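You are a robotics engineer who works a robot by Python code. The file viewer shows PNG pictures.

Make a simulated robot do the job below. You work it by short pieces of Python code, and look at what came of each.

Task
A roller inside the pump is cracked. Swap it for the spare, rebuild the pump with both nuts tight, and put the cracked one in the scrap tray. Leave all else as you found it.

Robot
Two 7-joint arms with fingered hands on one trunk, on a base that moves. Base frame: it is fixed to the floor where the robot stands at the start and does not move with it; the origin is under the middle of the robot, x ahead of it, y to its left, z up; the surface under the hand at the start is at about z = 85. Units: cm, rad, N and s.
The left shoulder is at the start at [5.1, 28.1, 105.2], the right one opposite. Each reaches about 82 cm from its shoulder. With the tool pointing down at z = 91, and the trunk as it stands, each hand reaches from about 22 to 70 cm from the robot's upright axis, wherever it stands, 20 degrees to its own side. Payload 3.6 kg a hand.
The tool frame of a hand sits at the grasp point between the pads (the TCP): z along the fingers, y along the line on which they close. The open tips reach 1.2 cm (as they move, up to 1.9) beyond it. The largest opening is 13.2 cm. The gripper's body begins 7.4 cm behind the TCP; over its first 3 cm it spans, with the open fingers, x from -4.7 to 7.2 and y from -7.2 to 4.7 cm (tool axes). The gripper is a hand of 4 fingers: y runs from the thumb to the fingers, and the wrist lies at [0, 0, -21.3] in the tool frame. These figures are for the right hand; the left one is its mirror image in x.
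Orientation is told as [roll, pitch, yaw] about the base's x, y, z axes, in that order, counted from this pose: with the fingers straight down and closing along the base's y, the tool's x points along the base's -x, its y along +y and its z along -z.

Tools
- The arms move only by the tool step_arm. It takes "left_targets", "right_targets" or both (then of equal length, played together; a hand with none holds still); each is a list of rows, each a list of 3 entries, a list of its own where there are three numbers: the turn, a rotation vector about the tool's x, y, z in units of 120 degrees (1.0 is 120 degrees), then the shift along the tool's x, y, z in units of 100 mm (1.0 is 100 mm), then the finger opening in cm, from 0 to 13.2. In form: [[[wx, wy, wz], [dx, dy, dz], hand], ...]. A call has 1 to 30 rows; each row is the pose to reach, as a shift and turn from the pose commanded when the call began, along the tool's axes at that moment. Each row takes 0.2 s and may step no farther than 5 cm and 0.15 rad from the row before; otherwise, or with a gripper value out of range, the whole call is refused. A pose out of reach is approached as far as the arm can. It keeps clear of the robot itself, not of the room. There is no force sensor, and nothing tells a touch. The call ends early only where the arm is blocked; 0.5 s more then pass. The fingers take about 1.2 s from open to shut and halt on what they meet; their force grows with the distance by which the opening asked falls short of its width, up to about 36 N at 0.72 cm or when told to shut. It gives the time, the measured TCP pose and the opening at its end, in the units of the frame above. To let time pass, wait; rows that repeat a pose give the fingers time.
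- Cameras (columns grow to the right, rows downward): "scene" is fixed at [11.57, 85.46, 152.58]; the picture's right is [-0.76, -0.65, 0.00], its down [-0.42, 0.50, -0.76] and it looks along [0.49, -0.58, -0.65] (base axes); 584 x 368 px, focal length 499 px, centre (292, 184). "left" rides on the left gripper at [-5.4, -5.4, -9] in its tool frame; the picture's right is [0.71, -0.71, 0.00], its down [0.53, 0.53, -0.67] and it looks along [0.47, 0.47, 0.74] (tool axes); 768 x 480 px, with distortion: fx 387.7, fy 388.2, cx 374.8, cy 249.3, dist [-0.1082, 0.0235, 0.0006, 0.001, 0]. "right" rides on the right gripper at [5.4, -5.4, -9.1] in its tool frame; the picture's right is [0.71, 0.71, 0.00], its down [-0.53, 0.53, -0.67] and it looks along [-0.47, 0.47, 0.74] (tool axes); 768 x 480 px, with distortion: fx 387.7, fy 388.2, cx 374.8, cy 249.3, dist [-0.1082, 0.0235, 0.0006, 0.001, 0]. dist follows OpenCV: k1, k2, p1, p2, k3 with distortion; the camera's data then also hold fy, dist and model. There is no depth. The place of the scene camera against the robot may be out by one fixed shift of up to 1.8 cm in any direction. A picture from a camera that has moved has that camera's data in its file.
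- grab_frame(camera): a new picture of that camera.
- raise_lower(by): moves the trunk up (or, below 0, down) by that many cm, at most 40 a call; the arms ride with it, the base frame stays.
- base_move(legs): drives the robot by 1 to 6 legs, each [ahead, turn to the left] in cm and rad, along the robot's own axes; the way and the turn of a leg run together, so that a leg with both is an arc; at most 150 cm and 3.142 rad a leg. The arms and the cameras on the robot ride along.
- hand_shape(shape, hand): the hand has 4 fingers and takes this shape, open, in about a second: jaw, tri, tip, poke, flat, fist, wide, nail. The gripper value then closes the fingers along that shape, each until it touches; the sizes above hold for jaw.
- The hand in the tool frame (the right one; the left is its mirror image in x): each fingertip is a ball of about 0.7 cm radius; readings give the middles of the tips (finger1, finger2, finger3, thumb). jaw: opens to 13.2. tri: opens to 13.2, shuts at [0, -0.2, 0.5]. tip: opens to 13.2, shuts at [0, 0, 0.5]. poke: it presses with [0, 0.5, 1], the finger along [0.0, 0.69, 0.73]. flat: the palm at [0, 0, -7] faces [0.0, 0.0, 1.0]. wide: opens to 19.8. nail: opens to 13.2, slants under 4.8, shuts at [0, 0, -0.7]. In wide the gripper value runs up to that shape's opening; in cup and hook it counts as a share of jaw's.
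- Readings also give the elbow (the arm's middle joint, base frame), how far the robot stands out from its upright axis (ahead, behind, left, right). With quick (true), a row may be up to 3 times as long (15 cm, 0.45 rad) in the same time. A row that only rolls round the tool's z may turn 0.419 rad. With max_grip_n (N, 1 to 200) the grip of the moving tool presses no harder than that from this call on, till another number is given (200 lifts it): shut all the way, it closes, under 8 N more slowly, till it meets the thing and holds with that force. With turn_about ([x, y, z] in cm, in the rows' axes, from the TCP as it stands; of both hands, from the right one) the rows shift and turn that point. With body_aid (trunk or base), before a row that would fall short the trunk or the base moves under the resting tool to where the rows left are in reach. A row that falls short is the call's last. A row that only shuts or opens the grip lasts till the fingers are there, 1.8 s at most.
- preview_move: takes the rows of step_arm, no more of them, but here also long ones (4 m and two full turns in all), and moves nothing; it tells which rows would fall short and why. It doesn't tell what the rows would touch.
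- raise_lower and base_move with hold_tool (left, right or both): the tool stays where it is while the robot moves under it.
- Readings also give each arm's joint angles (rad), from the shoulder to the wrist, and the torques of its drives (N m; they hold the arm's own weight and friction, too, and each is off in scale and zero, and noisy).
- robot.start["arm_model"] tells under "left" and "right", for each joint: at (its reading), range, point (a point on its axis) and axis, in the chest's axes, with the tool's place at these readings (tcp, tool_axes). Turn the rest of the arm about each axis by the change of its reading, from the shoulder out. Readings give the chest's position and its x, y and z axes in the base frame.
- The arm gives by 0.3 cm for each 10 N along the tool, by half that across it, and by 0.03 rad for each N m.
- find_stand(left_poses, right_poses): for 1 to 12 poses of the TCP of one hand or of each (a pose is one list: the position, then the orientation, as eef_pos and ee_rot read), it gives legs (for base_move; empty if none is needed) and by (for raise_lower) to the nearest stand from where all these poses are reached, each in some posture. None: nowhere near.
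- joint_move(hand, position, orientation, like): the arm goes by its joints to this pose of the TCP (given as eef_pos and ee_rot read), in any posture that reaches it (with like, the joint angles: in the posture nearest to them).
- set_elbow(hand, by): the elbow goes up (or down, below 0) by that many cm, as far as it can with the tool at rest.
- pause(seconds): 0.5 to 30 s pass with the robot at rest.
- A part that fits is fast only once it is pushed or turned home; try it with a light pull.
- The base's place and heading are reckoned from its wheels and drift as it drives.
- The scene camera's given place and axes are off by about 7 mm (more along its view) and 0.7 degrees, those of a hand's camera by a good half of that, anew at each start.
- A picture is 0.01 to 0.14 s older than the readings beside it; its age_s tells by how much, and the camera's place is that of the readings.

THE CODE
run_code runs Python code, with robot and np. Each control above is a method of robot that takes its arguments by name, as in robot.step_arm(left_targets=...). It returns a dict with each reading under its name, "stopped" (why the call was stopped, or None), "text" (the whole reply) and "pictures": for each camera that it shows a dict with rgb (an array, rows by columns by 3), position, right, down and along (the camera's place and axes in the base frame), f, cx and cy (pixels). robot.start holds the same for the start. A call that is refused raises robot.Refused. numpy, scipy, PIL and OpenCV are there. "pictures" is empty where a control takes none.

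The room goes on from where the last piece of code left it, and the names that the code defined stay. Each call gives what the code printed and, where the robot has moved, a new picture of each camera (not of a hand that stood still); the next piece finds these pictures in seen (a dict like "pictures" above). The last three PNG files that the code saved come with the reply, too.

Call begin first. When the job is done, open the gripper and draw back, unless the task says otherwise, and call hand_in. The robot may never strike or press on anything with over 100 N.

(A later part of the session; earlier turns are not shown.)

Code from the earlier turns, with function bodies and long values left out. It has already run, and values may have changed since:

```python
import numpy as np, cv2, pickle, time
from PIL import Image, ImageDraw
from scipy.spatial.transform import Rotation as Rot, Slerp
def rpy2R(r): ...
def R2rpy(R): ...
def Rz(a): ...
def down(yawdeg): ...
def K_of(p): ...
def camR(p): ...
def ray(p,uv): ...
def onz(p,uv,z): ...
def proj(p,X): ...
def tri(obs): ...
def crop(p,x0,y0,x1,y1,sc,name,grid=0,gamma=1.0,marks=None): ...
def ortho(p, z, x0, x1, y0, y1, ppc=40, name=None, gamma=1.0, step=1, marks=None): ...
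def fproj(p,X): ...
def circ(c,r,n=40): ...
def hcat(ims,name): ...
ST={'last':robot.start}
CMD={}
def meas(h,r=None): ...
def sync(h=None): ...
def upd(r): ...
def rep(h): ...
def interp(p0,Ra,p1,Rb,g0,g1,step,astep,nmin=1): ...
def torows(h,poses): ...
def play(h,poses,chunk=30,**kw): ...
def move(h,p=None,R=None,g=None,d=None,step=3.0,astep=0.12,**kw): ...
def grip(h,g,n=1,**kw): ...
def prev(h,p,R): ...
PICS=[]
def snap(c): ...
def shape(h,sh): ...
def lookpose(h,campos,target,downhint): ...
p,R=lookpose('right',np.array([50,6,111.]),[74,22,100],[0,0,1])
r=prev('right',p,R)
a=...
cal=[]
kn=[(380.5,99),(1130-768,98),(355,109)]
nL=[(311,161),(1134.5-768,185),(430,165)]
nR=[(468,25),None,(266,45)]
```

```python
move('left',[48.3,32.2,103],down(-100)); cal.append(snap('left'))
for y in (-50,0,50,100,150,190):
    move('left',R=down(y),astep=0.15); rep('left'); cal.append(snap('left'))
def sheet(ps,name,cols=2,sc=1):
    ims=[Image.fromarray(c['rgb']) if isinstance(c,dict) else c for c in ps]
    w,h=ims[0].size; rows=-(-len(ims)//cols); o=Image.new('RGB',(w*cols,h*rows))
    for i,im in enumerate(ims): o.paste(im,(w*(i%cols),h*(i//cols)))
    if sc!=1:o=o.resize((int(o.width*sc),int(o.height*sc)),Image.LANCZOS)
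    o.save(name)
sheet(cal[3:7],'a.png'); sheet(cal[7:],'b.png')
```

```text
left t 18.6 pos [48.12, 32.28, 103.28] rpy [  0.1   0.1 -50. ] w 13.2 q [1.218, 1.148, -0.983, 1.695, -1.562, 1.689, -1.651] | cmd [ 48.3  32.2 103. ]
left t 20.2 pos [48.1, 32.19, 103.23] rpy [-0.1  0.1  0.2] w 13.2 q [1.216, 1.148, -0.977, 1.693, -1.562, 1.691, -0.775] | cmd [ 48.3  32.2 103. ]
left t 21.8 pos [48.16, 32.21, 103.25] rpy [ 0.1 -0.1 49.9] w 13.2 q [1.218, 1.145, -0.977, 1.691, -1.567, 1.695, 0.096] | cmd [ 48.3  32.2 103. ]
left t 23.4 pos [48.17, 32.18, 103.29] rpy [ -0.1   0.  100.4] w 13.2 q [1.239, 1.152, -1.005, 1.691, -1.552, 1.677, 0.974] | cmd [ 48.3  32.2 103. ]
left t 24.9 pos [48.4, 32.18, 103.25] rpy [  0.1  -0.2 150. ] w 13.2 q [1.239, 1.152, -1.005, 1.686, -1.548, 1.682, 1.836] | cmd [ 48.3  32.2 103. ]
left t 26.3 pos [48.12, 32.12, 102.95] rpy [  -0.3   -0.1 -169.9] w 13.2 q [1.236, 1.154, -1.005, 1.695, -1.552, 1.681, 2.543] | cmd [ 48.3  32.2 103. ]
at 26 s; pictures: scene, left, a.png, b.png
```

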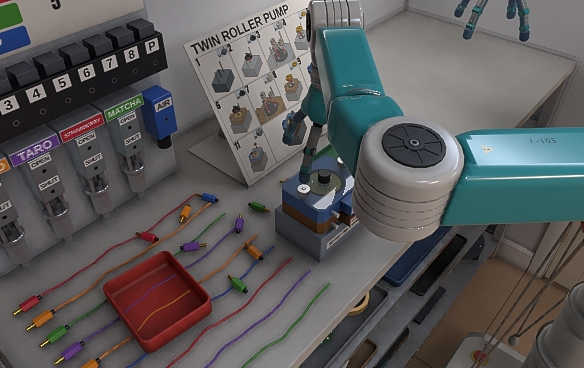

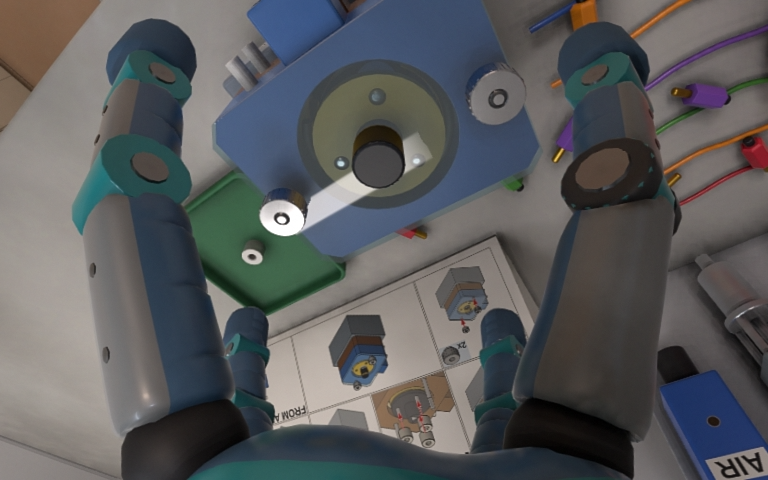

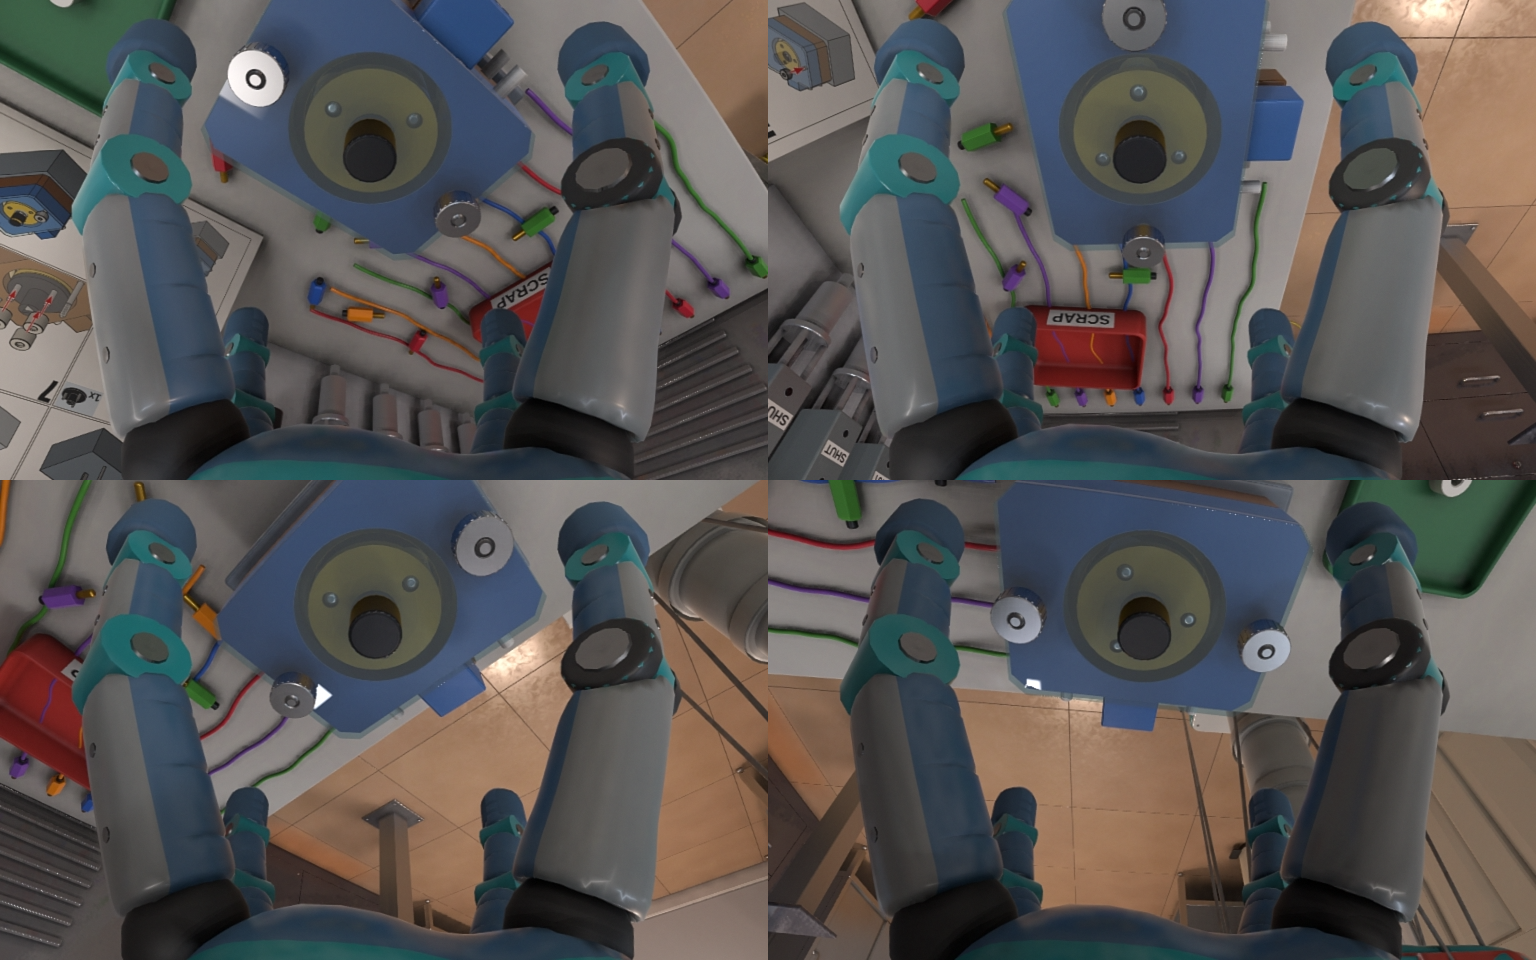

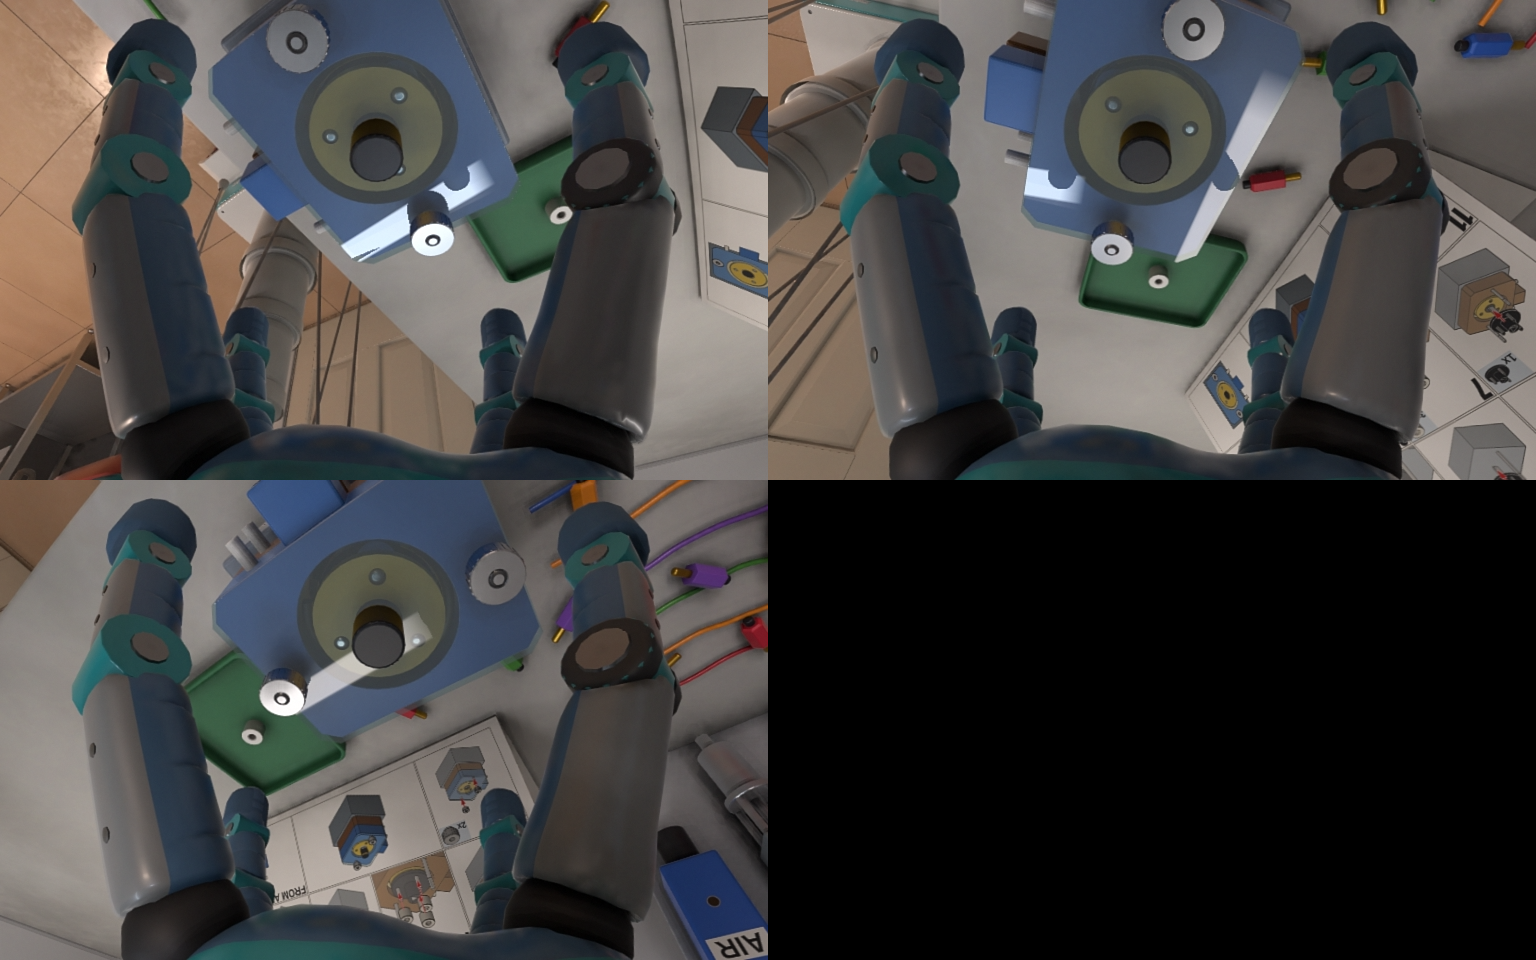

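```python
def snap(c,wait=0.5):
    if wait: upd(robot.pause(seconds=wait))
    r=robot.grab_frame(camera=c); p=r['pictures'][c]
    if c!='scene': p['tool']=meas(c); p['cmd']=CMD[c]
    PICS.append(p); p['id']=len(PICS)-1; p['cam']=c; return p
def tilt(rx,ry,yaw): return Rot.from_rotvec(np.radians([rx,ry,0])).as_matrix()@down(yaw)
cal2=[]
for pos,R in [([48.3,32.2,103],down(190)),([48.3,32.2,103],down(135)),([46,32.2,106],tilt(0,-22,135)),([46,35,106],tilt(-22,0,135)),([48.3,32.2,103],down(60)),([48,33,106],tilt(0,20,45)),([46,32,106],tilt(0,-22,45)),([48.3,32.2,103],down(-15)),([48,31,106],tilt(20,0,-45)),([48,34,106],tilt(-20,0,-45)),([48.3,32.2,103],down(-100))]:
    r=robot.preview_move(left_targets=torows('left',[(np.array(pos,float),R,13.2)]))
    if 'every row' not in r['text']: print('skip',pos,r['text'][:150]); continue
    if pos[2]>CMD['left'][0][2]: move('left',p=[*CMD['left'][0][:2],pos[2]])
    move('left',[pos[0],pos[1],106],R,astep=0.15)
    if pos[2]<106: move('left',pos)
    cal2.append(snap('left')); rep('left')
sheet(cal2[:6],'a.png',cols=2); sheet(cal2[6:],'b.png',cols=2)
```

```text
left t 28.0 pos [48.03, 31.81, 103.17] rpy [  -0.2   -0.1 -170. ] w 13.2 q [1.239, 1.145, -1.004, 1.693, -1.553, 1.686, 2.546] | cmd [ 48.3  32.2 103. ]
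left t 31.1 pos [47.93, 32.35, 103.25] rpy [ -0.1  -0.1 135.3] w 13.2 q [1.223, 1.157, -0.984, 1.7, -1.557, 1.688, 1.585] | cmd [ 48.3  32.2 103. ]
left t 33.2 pos [45.8, 32.32, 106.15] rpy [-15.9  15.1 133.2] w 13.2 q [1.119, 1.382, -0.899, 2.129, -1.778, 1.445, 1.805] | cmd [ 46.   32.2 106. ]
left t 34.9 pos [45.81, 35.05, 106.18] rpy [ 15.9  15.6 137.3] w 13.2 q [1.037, 1.368, -0.82, 1.677, -1.208, 1.497, 1.335] | cmd [ 46.  35. 106.]
left t 38.5 pos [48.22, 32.39, 103.14] rpy [ 0.2  0.  60.2] w 13.2 q [1.19, 1.133, -0.949, 1.684, -1.585, 1.705, 0.265] | cmd [ 48.3  32.2 103. ]
left t 41.4 pos [47.96, 33.1, 106.12] rpy [14.3 14.2 46.8] w 13.2 q [1.44, 1.028, -1.232, 1.3, -1.285, 1.902, -0.175] | cmd [ 48.  33. 106.]
left t 43.5 pos [45.94, 31.92, 106.15] rpy [-16.  -15.5  47. ] w 13.2 q [1.367, 1.443, -1.22, 2.14, -1.735, 1.295, 0.267] | cmd [ 46.  32. 106.]
left t 47.2 pos [48.07, 32.04, 103.07] rpy [  0.2  -0.1 -14.9] w 13.2 q [1.379, 1.201, -1.244, 1.702, -1.468, 1.536, -1.044] | cmd [ 48.3  32.2 103. ]
left t 49.6 pos [47.76, 31.05, 106.17] rpy [ 14.6  14.  -43.3] w 13.2 q [1.536, 1.047, -1.337, 1.716, -1.609, 1.815, -1.396] | cmd [ 48.  31. 106.]
left t 51.6 pos [47.82, 34.03, 106.18] rpy [-14.3 -13.9 -43.4] w 13.2 q [1.258, 1.351, -1.1, 1.616, -1.168, 1.429, -1.827] | cmd [ 48.  34. 106.]
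left t 54.5 pos [48.18, 32.37, 103.43] rpy [  0.2   0.1 -99.9] w 13.2 q [1.333, 1.192, -1.173, 1.698, -1.491, 1.576, -2.525] | cmd [ 48.3  32.2 103. ]
at 54 s; pictures: scene, left, a.png, b.png
```

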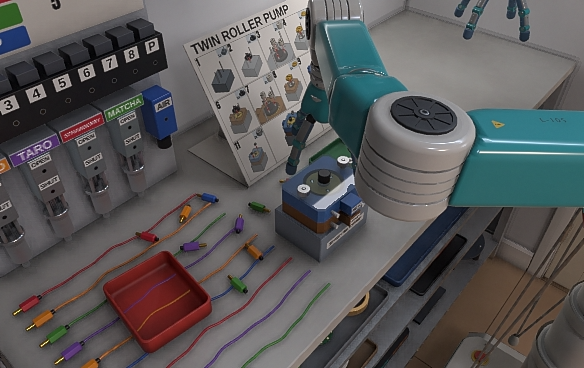

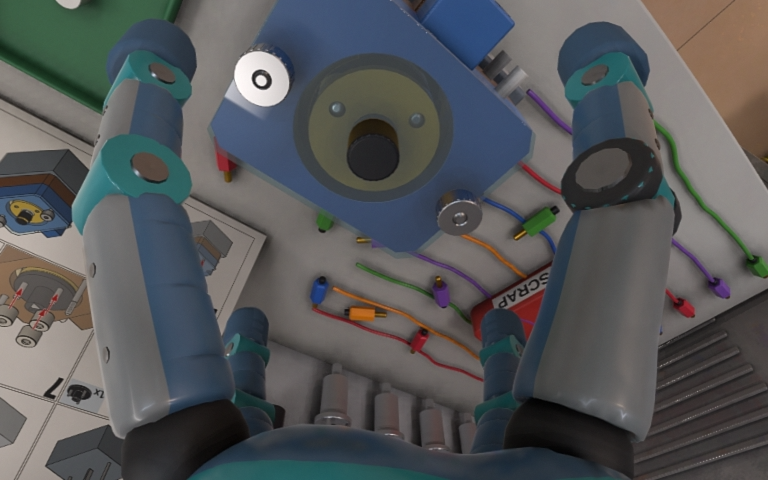

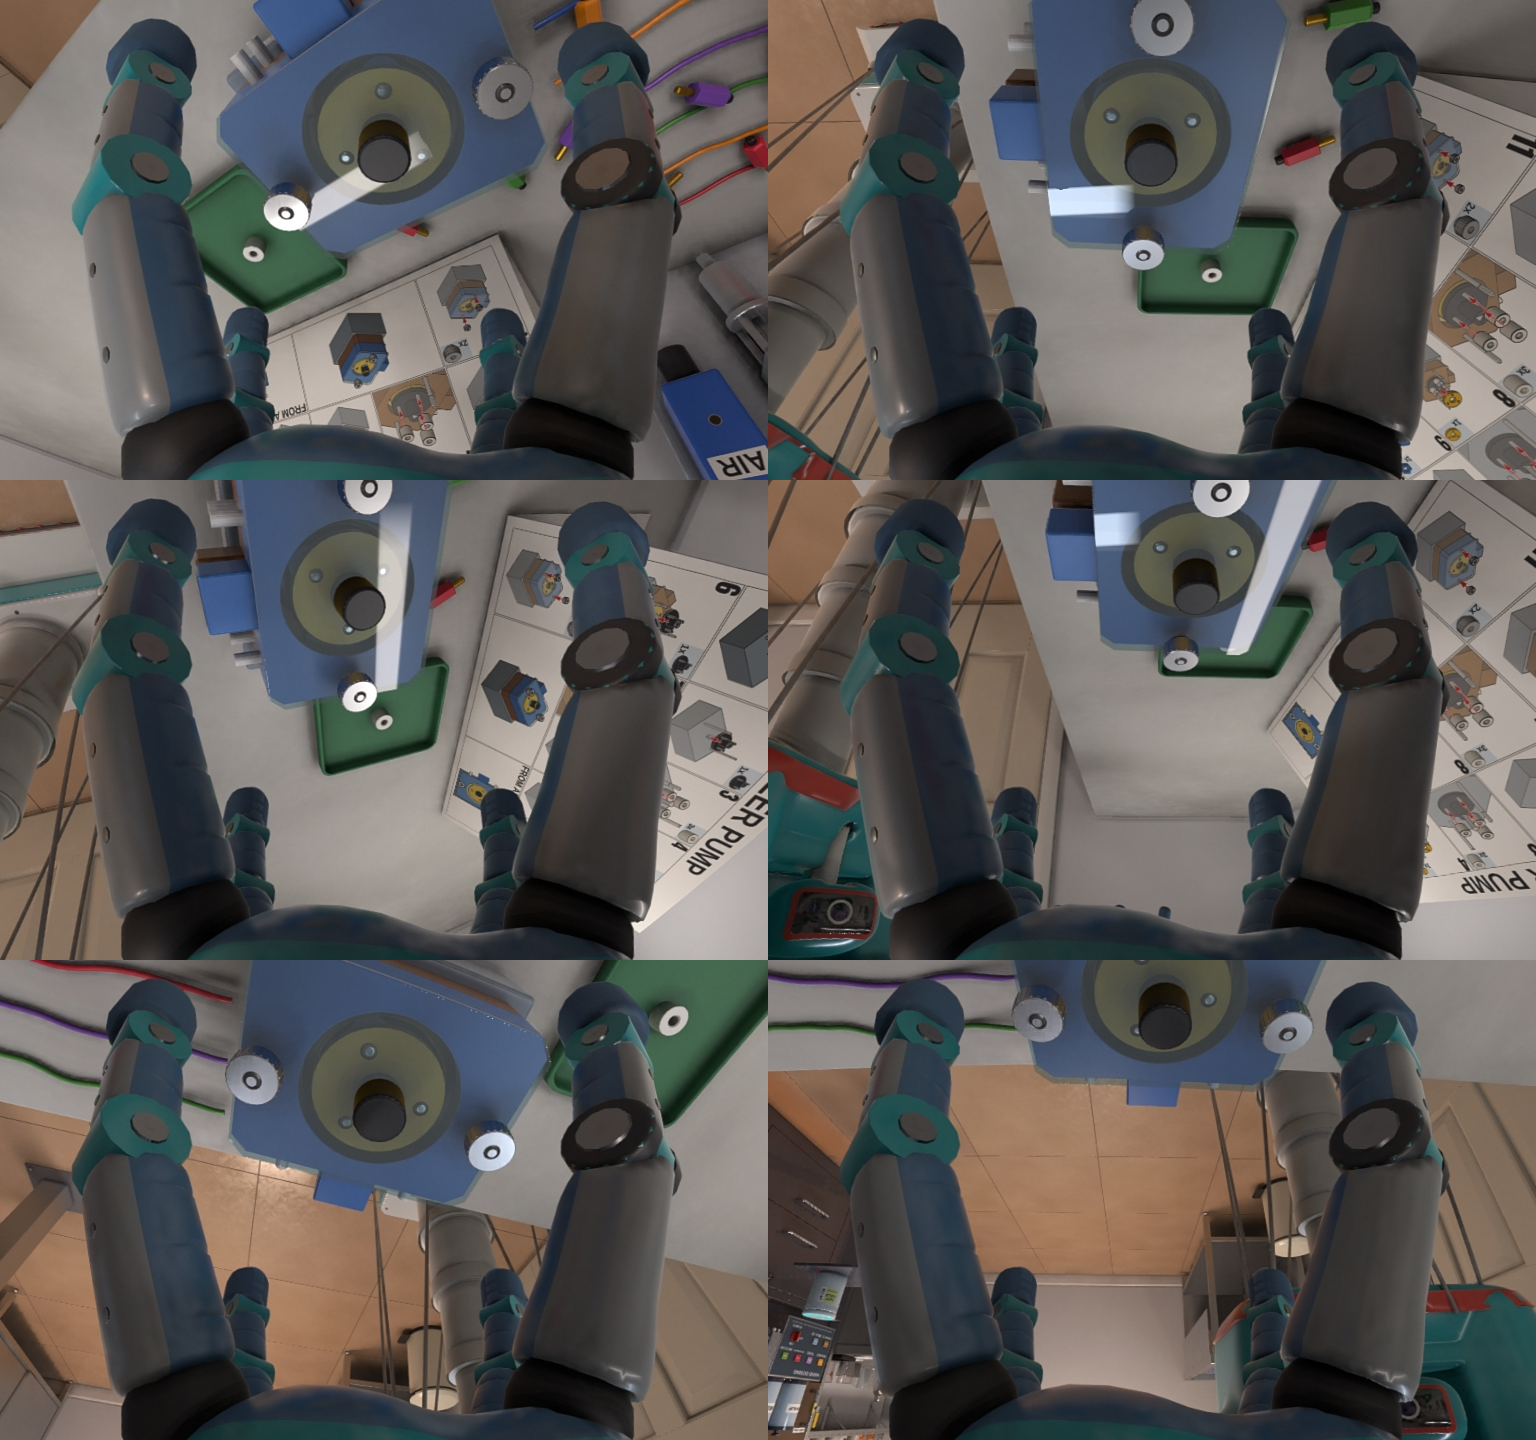

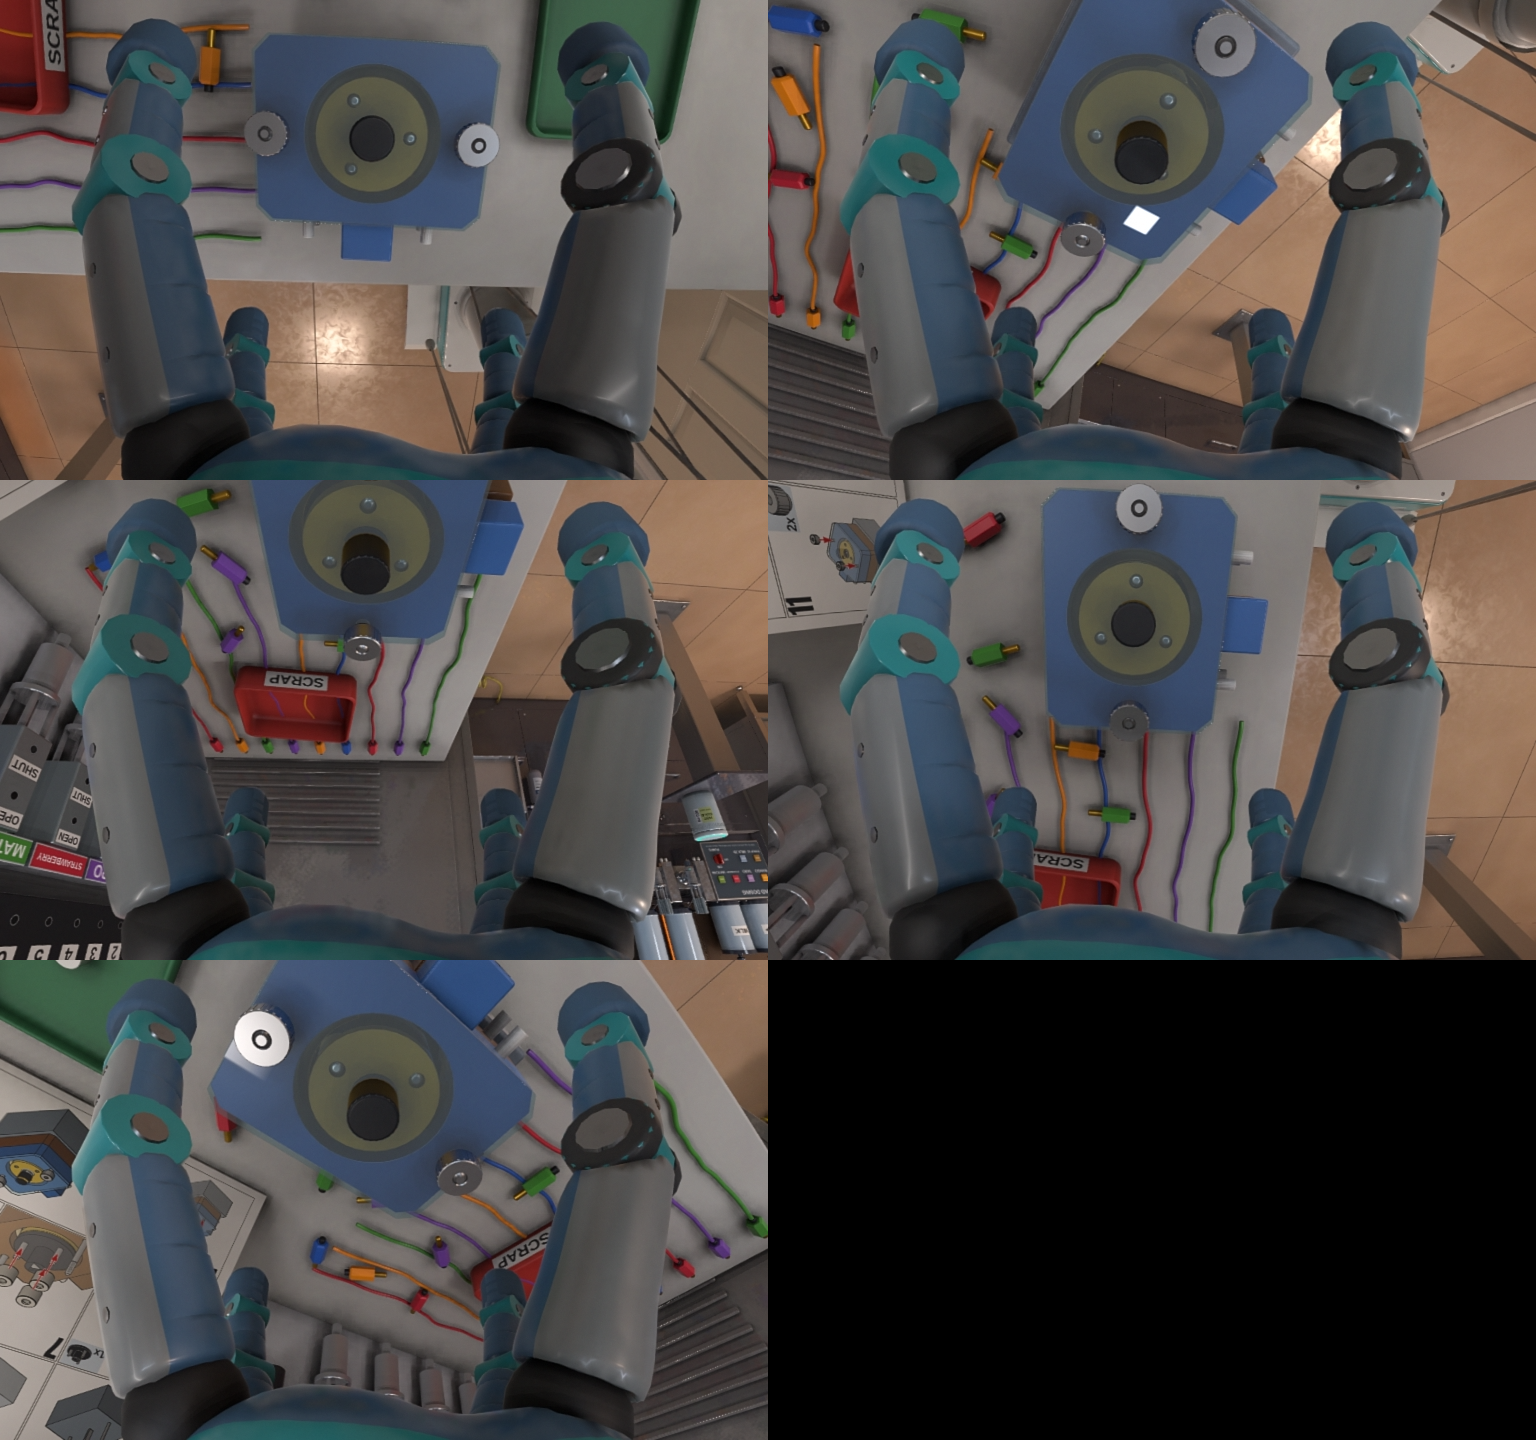

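```python
allc=cal+cal2
ts=np.array([c['tool'][1].T@(c['position']-c['tool'][0]) for c in allc]); print(ts.mean(0),ts.std(0))
Ms=Rot.from_matrix([c['tool'][1].T@camR(c) for c in allc]); Mm=Ms.mean(); print(Mm.as_matrix().T, np.degrees((Mm.inv()*Ms).as_rotvec()).std(0))
tL,ML=ts.mean(0),Mm.as_matrix()
for c in cal2:
    R=camR(c)@ML.T; p=c['position']-R@tL
    print(np.round(p-c['cmd'][0],2), np.round(np.degrees(Rot.from_matrix(R@c['cmd'][1].T).as_rotvec()),2),'| read',np.round(c['tool'][0]-c['cmd'][0],2),np.round(np.degrees(Rot.from_matrix(c['tool'][1]@c['cmd'][1].T).as_rotvec()),2),c['age_s'])
for c in cal:
    R=camR(c)@ML.T; p=c['position']-R@tL
    print(np.round(p,2),np.degrees(R2rpy(R)))
```

```text
[-5.391 -5.382 -9.075] [0.113 0.067 0.09 ]
[[ 0.707 -0.707  0.   ]
 [ 0.526  0.526 -0.668]
 [ 0.472  0.473  0.744]] [0.062 0.063 0.082]
[-0.04 -0.38  0.23] [ 0.18  0.13 -0.11] | read [-0.27 -0.39  0.17] [0.15 0.14 0.  ] 0.101
[-0.36  0.23  0.2 ] [ 0.07 -0.07  0.23] | read [-0.37  0.15  0.25] [0.08 0.   0.28] 0.084
[-0.27  0.25  0.03] [0.15 0.19 0.4 ] | read [-0.2   0.12  0.15] [0.16 0.17 0.37] 0.101
[-0.24 -0.04  0.15] [-0.13 -0.14  0.06] | read [-0.19  0.05  0.18] [-0.18 -0.22  0.12] 0.102
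[-0.02  0.09  0.22] [0.   0.13 0.23] | read [-0.08  0.19  0.14] [0.09 0.15 0.16] 0.086
[-0.01 -0.03  0.17] [-0.25  0.04  0.06] | read [-0.04  0.1   0.12] [-0.27  0.03  0.07] 0.086
[-0.11 -0.11 -0.05] [ 0.13 -0.09  0.07] | read [-0.06 -0.08  0.15] [ 0.1  -0.14 -0.14] 0.103
[-0.19 -0.05  0.16] [ 0.17 -0.12 -0.14] | read [-0.23 -0.16  0.07] [ 0.15 -0.1   0.1 ] 0.103
[-0.15 -0.09  0.16] [ 0.09 -0.09 -0.03] | read [-0.24  0.05  0.17] [ 0.12 -0.13 -0.08] 0.087
[-0.16 -0.    0.25] [ 0.18 -0.05 -0.09] | read [-0.18  0.03  0.18] [ 0.21 -0.02 -0.11] 0.104
[-0.12  0.07  0.46] [ 0.09 -0.08  0.02] | read [-0.12  0.17  0.43] [ 0.08 -0.19  0.08] 0.105
[ 48.02  32.84 108.22] [-0.016  0.052  0.022]
[ 47.68  32.89 108.24] [ -0.198   0.198 -49.979]
[ 47.92  33.1  108.27] [  0.027   0.33  -99.845]
[ 48.21  32.37 103.28] [  0.135   0.354 -99.763]
[ 48.19  32.18 103.19] [  0.07    0.109 -50.112]
[ 48.07  32.25 103.29] [-0.1    0.066  0.241]
[ 48.12  32.15 103.24] [ 0.124 -0.13  50.021]
[ 48.34  32.02 103.13] [ -0.122   0.039 100.406]
[ 48.23  32.18 103.31] [  0.071  -0.133 150.012]
[ 48.09  32.09 103.09] [  -0.251   -0.05  -169.902]
at 54 s; pictures: none, as the robot has not moved
```

```python
def campose(c):
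    R=camR(c)@ML.T; return c['position']-R@tL,R
def shift(a,b,box):
    x0,y0,x1,y1=box
    A=cv2.cvtColor(a['rgb'],cv2.COLOR_RGB2GRAY).astype(np.float32);B=cv2.cvtColor(b['rgb'],cv2.COLOR_RGB2GRAY).astype(np.float32)
    W=np.array([[1,0,x0],[0,1,y0]],np.float32)
    _,W=cv2.findTransformECC(A[y0:y1,x0:x1],B,W,cv2.MOTION_TRANSLATION,(3,100,1e-5),None,5)
    return W[:,2]-[x0,y0]
ref=snap('left'); X=onz(ref,(373,140),97.5)
ex=[]
for i in range(9):
    if i<2: pass
    else: grip('left',13.2,n=1 if i<6 else 5)
    c=snap('left'); ex.append(c); p,R=campose(c)
    print(i,np.round(p-c['cmd'][0],2), np.round(np.degrees(Rot.from_matrix(R@c['cmd'][1].T).as_rotvec()),2),'read',np.round(c['tool'][0]-c['cmd'][0],2),'px seen',shift(ref,c,(300,60,450,200)).round(1),'pred',(proj(c,X)-proj(ref,X)).round(1), ST['last']['left_joint angles'],ST['last']['chest position'])
```

```text
0 [-0.13  0.09  0.45] [ 0.09 -0.06  0.04] read [-0.13  0.19  0.42] px seen [ 0.1 -0. ] pred [[-0. -0.]] [1.333, 1.192, -1.173, 1.698, -1.491, 1.576, -2.525] [0.51, 0.03, 120.28]
1 [-0.13  0.09  0.45] [ 0.09 -0.06  0.04] read [-0.12  0.18  0.42] px seen [0.2 0. ] pred [[ 0. -0.]] [1.333, 1.192, -1.173, 1.698, -1.491, 1.576, -2.525] [0.51, 0.03, 120.28]
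2 [-0.13  0.09  0.45] [ 0.09 -0.06  0.04] read [-0.12  0.18  0.42] px seen [0.2 0.1] pred [[-0. -0.]] [1.333, 1.192, -1.173, 1.698, -1.491, 1.576, -2.525] [0.51, 0.03, 120.28]
3 [-0.13  0.09  0.45] [ 0.09 -0.06  0.04] read [-0.12  0.19  0.42] px seen [0.2 0. ] pred [[-0. -0.]] [1.333, 1.192, -1.173, 1.698, -1.491, 1.576, -2.525] [0.51, 0.03, 120.28]
4 [-0.13  0.09  0.45] [ 0.09 -0.06  0.04] read [-0.12  0.18  0.42] px seen [0.2 0. ] pred [[0. 0.]] [1.333, 1.192, -1.173, 1.698, -1.491, 1.576, -2.525] [0.51, 0.03, 120.28]
5 [-0.13  0.09  0.45] [ 0.09 -0.06  0.04] read [-0.12  0.18  0.42] px seen [0.2 0.1] pred [[0. 0.]] [1.333, 1.192, -1.173, 1.698, -1.491, 1.576, -2.525] [0.51, 0.03, 120.28]
6 [-0.13  0.09  0.45] [ 0.09 -0.06  0.04] read [-0.12  0.18  0.42] px seen [0.2 0.1] pred [[-0. -0.]] [1.333, 1.192, -1.173, 1.698, -1.491, 1.576, -2.525] [0.51, 0.03, 120.28]
7 [-0.13  0.09  0.45] [ 0.09 -0.06  0.04] read [-0.12  0.19  0.42] px seen [0.2 0. ] pred [[-0. -0.]] [1.333, 1.192, -1.173, 1.698, -1.491, 1.576, -2.525] [0.51, 0.03, 120.28]
8 [-0.13  0.09  0.45] [ 0.09 -0.06  0.04] read [-0.12  0.18  0.42] px seen [0.2 0.1] pred [[0. 0.]] [1.333, 1.192, -1.173, 1.698, -1.491, 1.576, -2.525] [0.51, 0.03, 120.28]
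at 64 s; pictures: scene
```

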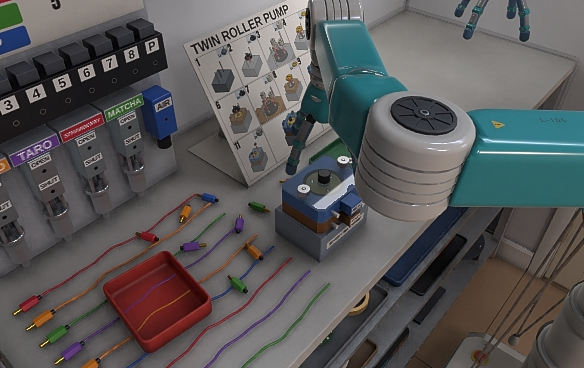

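```python
from scipy.optimize import least_squares
from scipy.ndimage import map_coordinates, gaussian_filter
def edgepts(p,c,r,dr=0.15,n=72,sign=0,arc=None,thr=0):
    img=p.get('_f')
    if img is None:
        img=np.stack([gaussian_filter(p['rgb'][...,k].astype(float),0.6) for k in range(3)],-1); p['_f']=img
    an=np.linspace(0,2*np.pi,n,endpoint=False) if arc is None else np.linspace(arc[0],arc[1],n)
    rs=np.linspace(r-dr,r+dr,31); out=[];w=[]
    for a in an:
        P=np.array(c)+np.outer(rs,[np.cos(a),np.sin(a),0]); uv=fproj(p,P)
        if uv.min()<2 or uv[:,0].max()>img.shape[1]-3 or uv[:,1].max()>img.shape[0]-3: continue
        v=np.stack([map_coordinates(img[...,k],[uv[:,1],uv[:,0]],order=1) for k in range(3)],-1)
        g=np.gradient(v,axis=0); m=np.linalg.norm(g,axis=1) if sign==0 else sign*g.sum(1)/1.73
        m=np.convolve(m,[1,2,3,2,1],'same')/9
        i=int(np.argmax(m[2:-2]))+2
        if i in(2,28) or m[i]<=thr: continue
        den=m[i-1]-2*m[i]+m[i+1]; t=i+(0.5*(m[i-1]-m[i+1])/den if den<0 else 0)
        out.append(np.array(c)+(rs[0]+t*(rs[1]-rs[0]))*np.array([np.cos(a),np.sin(a),0]));w.append(m[i])
    return np.array(out),np.array(w)
def fitcirc(p,c,r,dr=0.15,fixr=False,it=3,sign=0,arc=None):
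    c=np.array(c,float)
    for k in range(it):
        P,w=edgepts(p,c,r,dr if k==0 else max(dr*0.6,0.06),sign=sign,arc=arc)
        if len(P)<15: return None
        f=lambda x:np.hypot(P[:,0]-x[0],P[:,1]-x[1])-(r if fixr else x[2])
        so=least_squares(f,[c[0],c[1],r],loss='cauchy',f_scale=0.02); c[:2]=so.x[:2]
        if not fixr:r=so.x[2]
    return c,r,float(np.mean(np.abs(so.fun)<0.03)*len(P)/72)
ims=[ortho(c,98.75,45,52,25,39,50,step=1) for c in (cal2[6],cal2[9])]
o=Image.new('RGB',(700,700)); o.paste(ims[0],(0,0)); o.paste(ims[1],(0,350)); o.resize((1400,1400),Image.BICUBIC).save('a.png')
```

```text
at 64 s; pictures: a.png
```

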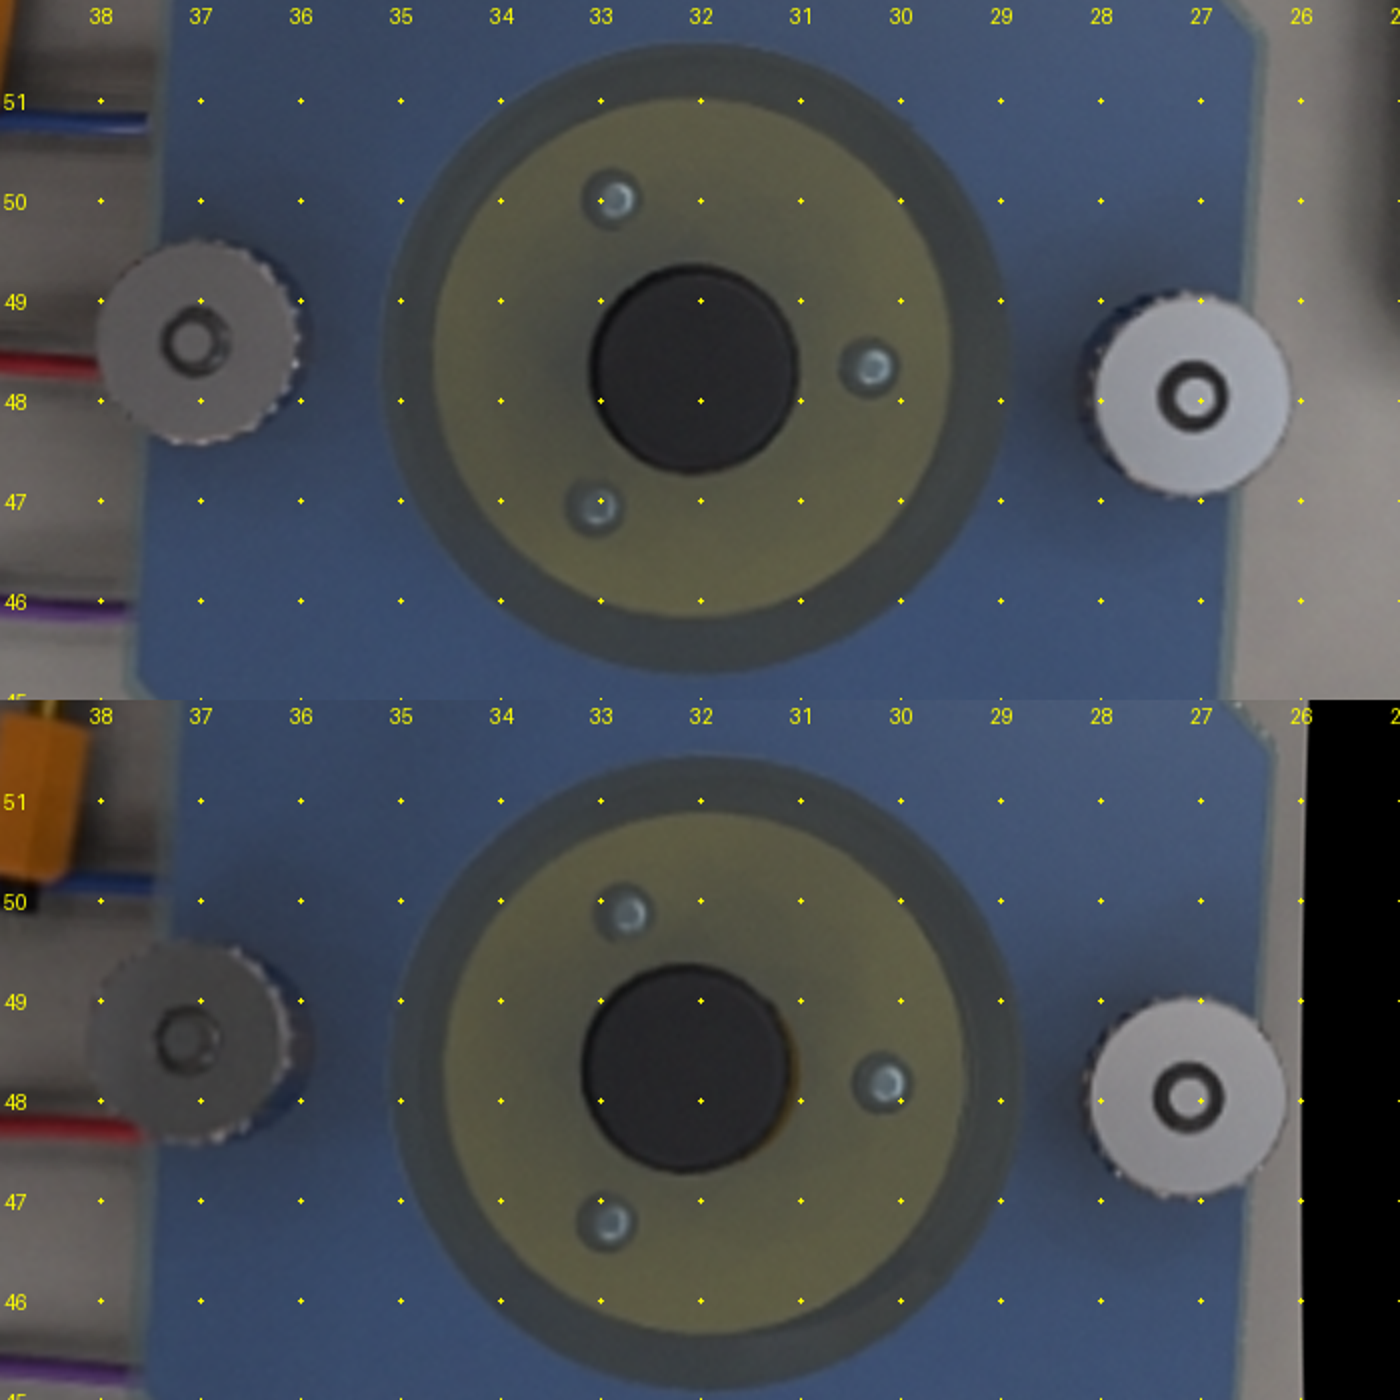

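```python
v6,v9=cal2[6],cal2[9]
print('pins',[tri([(v6,a),(v9,b),(cal2[1],c)]) for a,b,c in [((354,101),(1100.5-768,638-480),(1192.5-768,121)),((351,169),(1166-768,640-480),(1111-768,116))]])
feats={'nL':([48.55,37.1,98.75],0.35,0.15,1),'nR':([48.05,27.12,98.75],0.35,0.15,1),'bore':([48.3,32.1,96.9],3.5,0.3,0),'disc':([48.3,32.1,96.3],3.0,0.25,-1)}
def refine_start(p,c,r,sign):
    # coarse search of the centre by ring contrast
    best=None;img=p['rgb'].astype(float).mean(2)
    for dx in np.arange(-.3,.31,.05):
        for dy in np.arange(-.3,.31,.05):
            cc=np.array(c)+[dx,dy,0]; a=fproj(p,circ(cc,r*0.8,24));b=fproj(p,circ(cc,r*1.25,24))
            sc=sign*(map_coordinates(img,[b[:,1],b[:,0]],order=1)-map_coordinates(img,[a[:,1],a[:,0]],order=1)).mean()
            if best is None or sc>best[0]: best=(sc,cc)
    return best[1]
OBS=[]
for i,c in enumerate(allc):
    line=''
    for k,(c0,r,dr,sg) in feats.items():
        if k[0]=='n': c0=refine_start(c,c0,r,sg); dr=0.08
        f=fitcirc(c,c0,r,dr,sign=sg)
        if f is None: line+=' %s none'%k; continue
        line+=' | %s %.2f %.2f r%.2f q%.2f'%(k,f[0][0],f[0][1],f[1],f[2])
        OBS.append((i,k,proj(c,f[0])[0],f[1],f[2]))
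    print(i,line)
```

```text
pins [(array([50.092, 33.095, 96.225]), [0.11, 0.094, 0.027]), (array([46.559, 33.266, 96.102]), [0.064, 0.056, 0.016])]
0  | nL 48.65 37.14 r0.36 q0.75 | nR 48.08 27.13 r0.36 q1.00 | bore 48.34 32.15 r3.49 q0.94 | disc 48.23 32.31 r2.95 q0.99
1  | nL 48.50 36.99 r0.37 q0.69 nR none | bore 48.18 32.00 r3.49 q0.97 | disc 48.22 32.22 r2.96 q1.00
2  | nL 48.65 37.24 r0.35 q0.68 | nR 48.06 27.23 r0.36 q1.00 | bore 48.37 32.24 r3.49 q0.99 | disc 48.54 32.39 r2.95 q0.99
3  | nL 48.52 37.16 r0.33 q0.42 | nR 47.90 27.10 r0.35 q1.00 | bore 48.19 32.09 r3.48 q0.99 | disc 48.39 32.28 r2.96 q1.00
4  | nL 48.57 37.11 r0.37 q0.40 | nR 48.02 26.99 r0.35 q1.00 | bore 48.31 31.97 r3.45 q0.93 | disc 48.35 32.26 r2.95 q0.99
5  | nL 48.61 36.90 r0.34 q0.76 | nR 48.07 27.01 r0.35 q0.94 | bore 48.31 31.99 r3.46 q0.97 | disc 48.15 32.20 r2.94 q1.00
6  | nL 48.70 37.11 r0.35 q0.96 | nR 48.22 27.20 r0.35 q0.99 | bore 48.42 32.15 r3.45 q0.99 | disc 48.20 32.18 r2.94 q1.00
7  | nL 48.82 37.19 r0.35 q1.00 | nR 48.30 27.32 r0.35 q1.00 | bore 48.54 32.23 r3.44 q0.97 | disc 48.41 32.09 r2.92 q1.00
8  | nL 48.51 37.30 r0.36 q1.00 | nR 47.96 27.30 r0.35 q0.93 | bore 48.24 32.29 r3.48 q0.90 | disc 48.30 32.11 r2.96 q1.00
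9  | nL 48.33 37.19 r0.35 q0.99 | nR 47.88 27.27 r0.35 q0.94 | bore 48.12 32.22 r3.45 q0.97 | disc 48.33 32.13 r2.94 q0.97
10  | nL 48.53 37.21 r0.35 q0.99 | nR 47.98 27.26 r0.35 q1.00 | bore 48.28 32.22 r3.47 q0.97 | disc 48.48 32.15 r2.95 q0.97
11  | nL 48.52 37.45 r0.35 q1.00 | nR 47.95 27.55 r0.35 q0.93 | bore 48.24 32.48 r3.45 q0.90 | disc 48.25 32.29 r2.93 q0.97
12  | nL 48.34 37.49 r0.36 q0.64 | nR 47.79 27.55 r0.35 q0.96 | bore 48.27 32.02 r3.43 q0.22 | disc 48.23 32.34 r2.93 q0.89
13  | nL 48.45 37.53 r0.35 q0.83 | nR 47.90 27.56 r0.35 q0.61 | bore 48.32 32.13 r3.35 q0.19 | disc 48.26 32.16 r2.94 q0.85
14  | nL 48.85 37.16 r0.35 q1.00 | nR 48.28 27.24 r0.35 q0.99 | bore 48.54 32.20 r3.45 q1.00 | disc 48.32 32.18 r2.94 q1.00
15  | nL 48.83 37.06 r0.35 q0.90 | nR 48.26 27.10 r0.35 q0.94 | bore 48.52 32.08 r3.47 q0.61 | disc 48.21 32.10 r2.95 q0.68
16  | nL 48.59 37.04 r0.35 q0.96 | nR 48.04 27.08 r0.35 q1.00 | bore 48.31 32.06 r3.47 q1.00 | disc 48.29 32.12 r2.93 q1.00
17  | nL 48.57 36.91 r0.37 q0.61 | nR 48.00 27.04 r0.35 q0.94 | bore 48.27 32.03 r3.47 q0.96 | disc 48.16 32.29 r2.95 q1.00
18  | nL 48.65 37.35 r0.34 q0.47 nR none | bore 48.27 31.75 r3.45 q0.75 | disc 48.30 32.17 r2.94 q0.85
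19  | nL 48.60 37.11 r0.36 q0.89 | nR 48.03 27.13 r0.35 q1.00 | bore 48.32 32.13 r3.49 q0.96 | disc 48.34 32.24 r2.94 q1.00
20  | nL 48.33 36.97 r0.39 q0.76 | nR 47.82 27.15 r0.35 q1.00 | bore 48.11 32.10 r3.45 q0.99 | disc 48.32 32.29 r2.94 q1.00
at 64 s; pictures: none, as the robot has not moved
```

```python
from scipy.sparse import lil_matrix
# finger mask (open jaw)
def fmask(side):
    m=np.full((480,768),255,np.uint8)
    if side=='left':
        for poly in ([(60,10),(205,10),(205,220),(250,300),(280,300),(285,480),(60,480)],[(550,10),(690,10),(690,480),(465,480),(470,300),(530,300),(550,200)],[(100,415),(660,415),(660,480),(100,480)]): cv2.fillPoly(m,[np.array(poly)],0)
    else:
        for poly in ([(50,0),(210,0),(210,220),(245,305),(290,305),(305,480),(50,480)],[(585,0),(768,0),(768,480),(490,480),(490,300),(590,300)]): cv2.fillPoly(m,[np.array(poly)],0)
    return m
sift=cv2.SIFT_create(contrastThreshold=0.02)
def tracks_of(views,side,tol=0.35):
    kd=[sift.detectAndCompute(cv2.cvtColor(c['rgb'],cv2.COLOR_RGB2GRAY),fmask(side)) for c in views]
    bf=cv2.BFMatcher(); out=[]
    for i in range(len(views)):
        for j in range(i+1,len(views)):
            if np.linalg.norm(views[i]['position']-views[j]['position'])<2.5: continue
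            ms=[m for m,n in bf.knnMatch(kd[i][1],kd[j][1],k=2) if m.distance<0.65*n.distance]
            k=0
            for m in sorted(ms,key=lambda m:m.distance):
                a=np.array(kd[i][0][m.queryIdx].pt)-0.25;b=np.array(kd[j][0][m.trainIdx].pt)-0.25
                if kd[i][0][m.queryIdx].size>8: continue
                X,e=tri([(views[i],a),(views[j],b)]); d=np.linalg.norm(X-views[i]['position'])
                if max(e)<tol and 12<d<70 and (X-views[i]['position'])@views[i]['along']>0 and 83<X[2]<125 and np.hypot(X[0]-48.3,X[1]-32.2)>9: 
                    out.append((X,[(i,a),(j,b)])); k+=1
                    if k>=14: break
    return out
trk=tracks_of(allc,'left'); print(len(trk))
def bundle(views,pts,obs,st=0.06,sr=0.06,x0=None):
    nv,npt=len(views),len(pts); vi=np.array([o[0] for o in obs]);pi=np.array([o[1] for o in obs]);uv=np.array([o[2] for o in obs]);sg=np.array([o[3] for o in obs])
    C=np.array([camR(c) for c in views]);P=np.array([c['position'] for c in views]);K,d=K_of(views[0])
    def poses(x):
        e=x[:6];v=x[6:6+6*nv].reshape(nv,6)
        Cn=Rot.from_rotvec(np.radians(v[:,3:])).as_matrix()@C; Pn=P+v[:,:3]+Cn@e[:3]
        return Pn,Cn@Rot.from_rotvec(np.radians(e[3:])).as_matrix()
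    def f(x):
        Pn,Cn=poses(x);X=x[6+6*nv:].reshape(npt,3);v=x[6:6+6*nv].reshape(nv,6)
        c=np.einsum('ni,nij->nj',X[pi]-Pn[vi],Cn[vi]);a=c[:,0]/c[:,2];b=c[:,1]/c[:,2];r2=a*a+b*b;k=1+d[0]*r2+d[1]*r2*r2
        u=K[0,0]*(a*k+2*d[2]*a*b+d[3]*(r2+2*a*a))+K[0,2];w=K[1,1]*(b*k+d[2]*(r2+2*b*b)+2*d[3]*a*b)+K[1,2]
        r=(np.stack([u,w],1)-uv)/sg[:,None]; r=np.sign(r)*np.sqrt(2*np.log1p(r*r/2))
        return np.concatenate([r.ravel(),(v/np.array([st]*3+[sr]*3)).ravel(),x[:6]/np.array([.4]*3+[.5]*3)])
    n=6+6*nv+3*npt;m=2*len(obs)+6*nv+6;Sp=lil_matrix((m,n),dtype=int)
    for k in range(len(obs)):
        Sp[2*k:2*k+2,:6]=1;Sp[2*k:2*k+2,6+6*vi[k]:12+6*vi[k]]=1;Sp[2*k:2*k+2,6+6*nv+3*pi[k]:9+6*nv+3*pi[k]]=1
    for k in range(6*nv):Sp[2*len(obs)+k,6+k]=1
    for k in range(6):Sp[2*len(obs)+6*nv+k,k]=1
    x=np.concatenate([np.zeros(6+6*nv),np.array(pts).ravel()]) if x0 is None else x0
    from scipy.optimize._numdiff import approx_derivative, group_columns
    from scipy.sparse.linalg import spsolve
    import scipy.sparse as sp
    Sp=Sp.tocsr();G=group_columns(Sp);lam=1e-3;r=f(x)
    for it in range(60):
        J=approx_derivative(f,x,method='2-point',abs_step=1e-5,sparsity=(Sp,G));H=(J.T@J).tocsc();g=J.T@r
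        for t in range(8):
            dx=spsolve(H+lam*sp.diags(H.diagonal()+1e-6),-g);rn=f(x+dx)
            if rn@rn<r@r:break
            lam*=5
        imp=r@r-rn@rn
        if imp<=0:break
        x=x+dx;r=rn;lam/=5
        if imp<1e-3:break
    E=np.zeros((n,6));E[:6]=np.eye(6);cov=spsolve((H+1e-9*sp.eye(n)).tocsc(),E)[:6]
    return x,r,poses(x),np.sqrt(np.diag(cov))
names=list(feats);pts=[feats[k][0] for k in names];obs=[(i,names.index(k),uv,0.3 if k!='disc' else 0.5) for i,k,uv,r,q in OBS if q>0.65]
nf=len(obs)
for X,o in trk:
    pts.append(X)
    for i,uv in o: obs.append((i,len(pts)-1,uv,0.5))
x,r,(Pn,Cn),sd=bundle(allc,pts,obs)
nv=len(allc);print('ext',x[:6],sd);v=x[6:6+6*nv].reshape(nv,6);print(v);print(v.std(0));print(x[6+6*nv:][:12].reshape(4,3));print(np.abs(r[:2*nf]).mean(),np.median(np.abs(r[2*nf:2*len(obs)])))
```

```text
801
ext [-0.055 -0.037  0.039  0.131  0.161 -0.214] [0.016 0.054 0.111 0.034 0.04  0.045]
[[ 0.    -0.072  0.01   0.001 -0.024 -0.038]
 [ 0.062  0.082 -0.032  0.062 -0.03   0.307]
 [-0.131 -0.056 -0.035 -0.161  0.107  0.078]
 [-0.006  0.013 -0.086  0.03   0.046 -0.054]
 [-0.037  0.02  -0.01  -0.013  0.046  0.037]
 [ 0.08   0.024  0.032  0.01  -0.047 -0.055]
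 [ 0.042  0.007 -0.014 -0.029 -0.016 -0.02 ]
 [-0.086  0.087  0.067 -0.029  0.003 -0.106]
 [ 0.047  0.015 -0.089  0.007 -0.024 -0.048]
 [ 0.012  0.013 -0.002  0.009 -0.02  -0.192]
 [-0.092  0.029 -0.036  0.031  0.01   0.05 ]
 [ 0.062 -0.11   0.044 -0.004  0.007  0.093]
 [ 0.063 -0.117  0.095 -0.032  0.008 -0.065]
 [ 0.053 -0.012 -0.032 -0.029 -0.013  0.103]
 [-0.049 -0.02  -0.002  0.023  0.034 -0.006]
 [ 0.012  0.054 -0.051  0.011  0.001 -0.034]
 [-0.048  0.061  0.039  0.021 -0.018 -0.102]
 [ 0.091 -0.028 -0.017  0.03  -0.029  0.048]
 [-0.033  0.005  0.103  0.04   0.004 -0.043]
 [-0.043  0.043 -0.018  0.019  0.005 -0.003]
 [ 0.004 -0.035  0.035  0.011 -0.03   0.04 ]]
[0.06  0.054 0.05  0.043 0.034 0.098]
[[48.559 37.279 98.23 ]
 [48.042 27.045 98.253]
 [48.301 32.162 96.385]
 [48.307 32.217 96.275]]
0.41696437040071394 0.11357306464578937
at 64 s; pictures: none, as the robot has not moved
```

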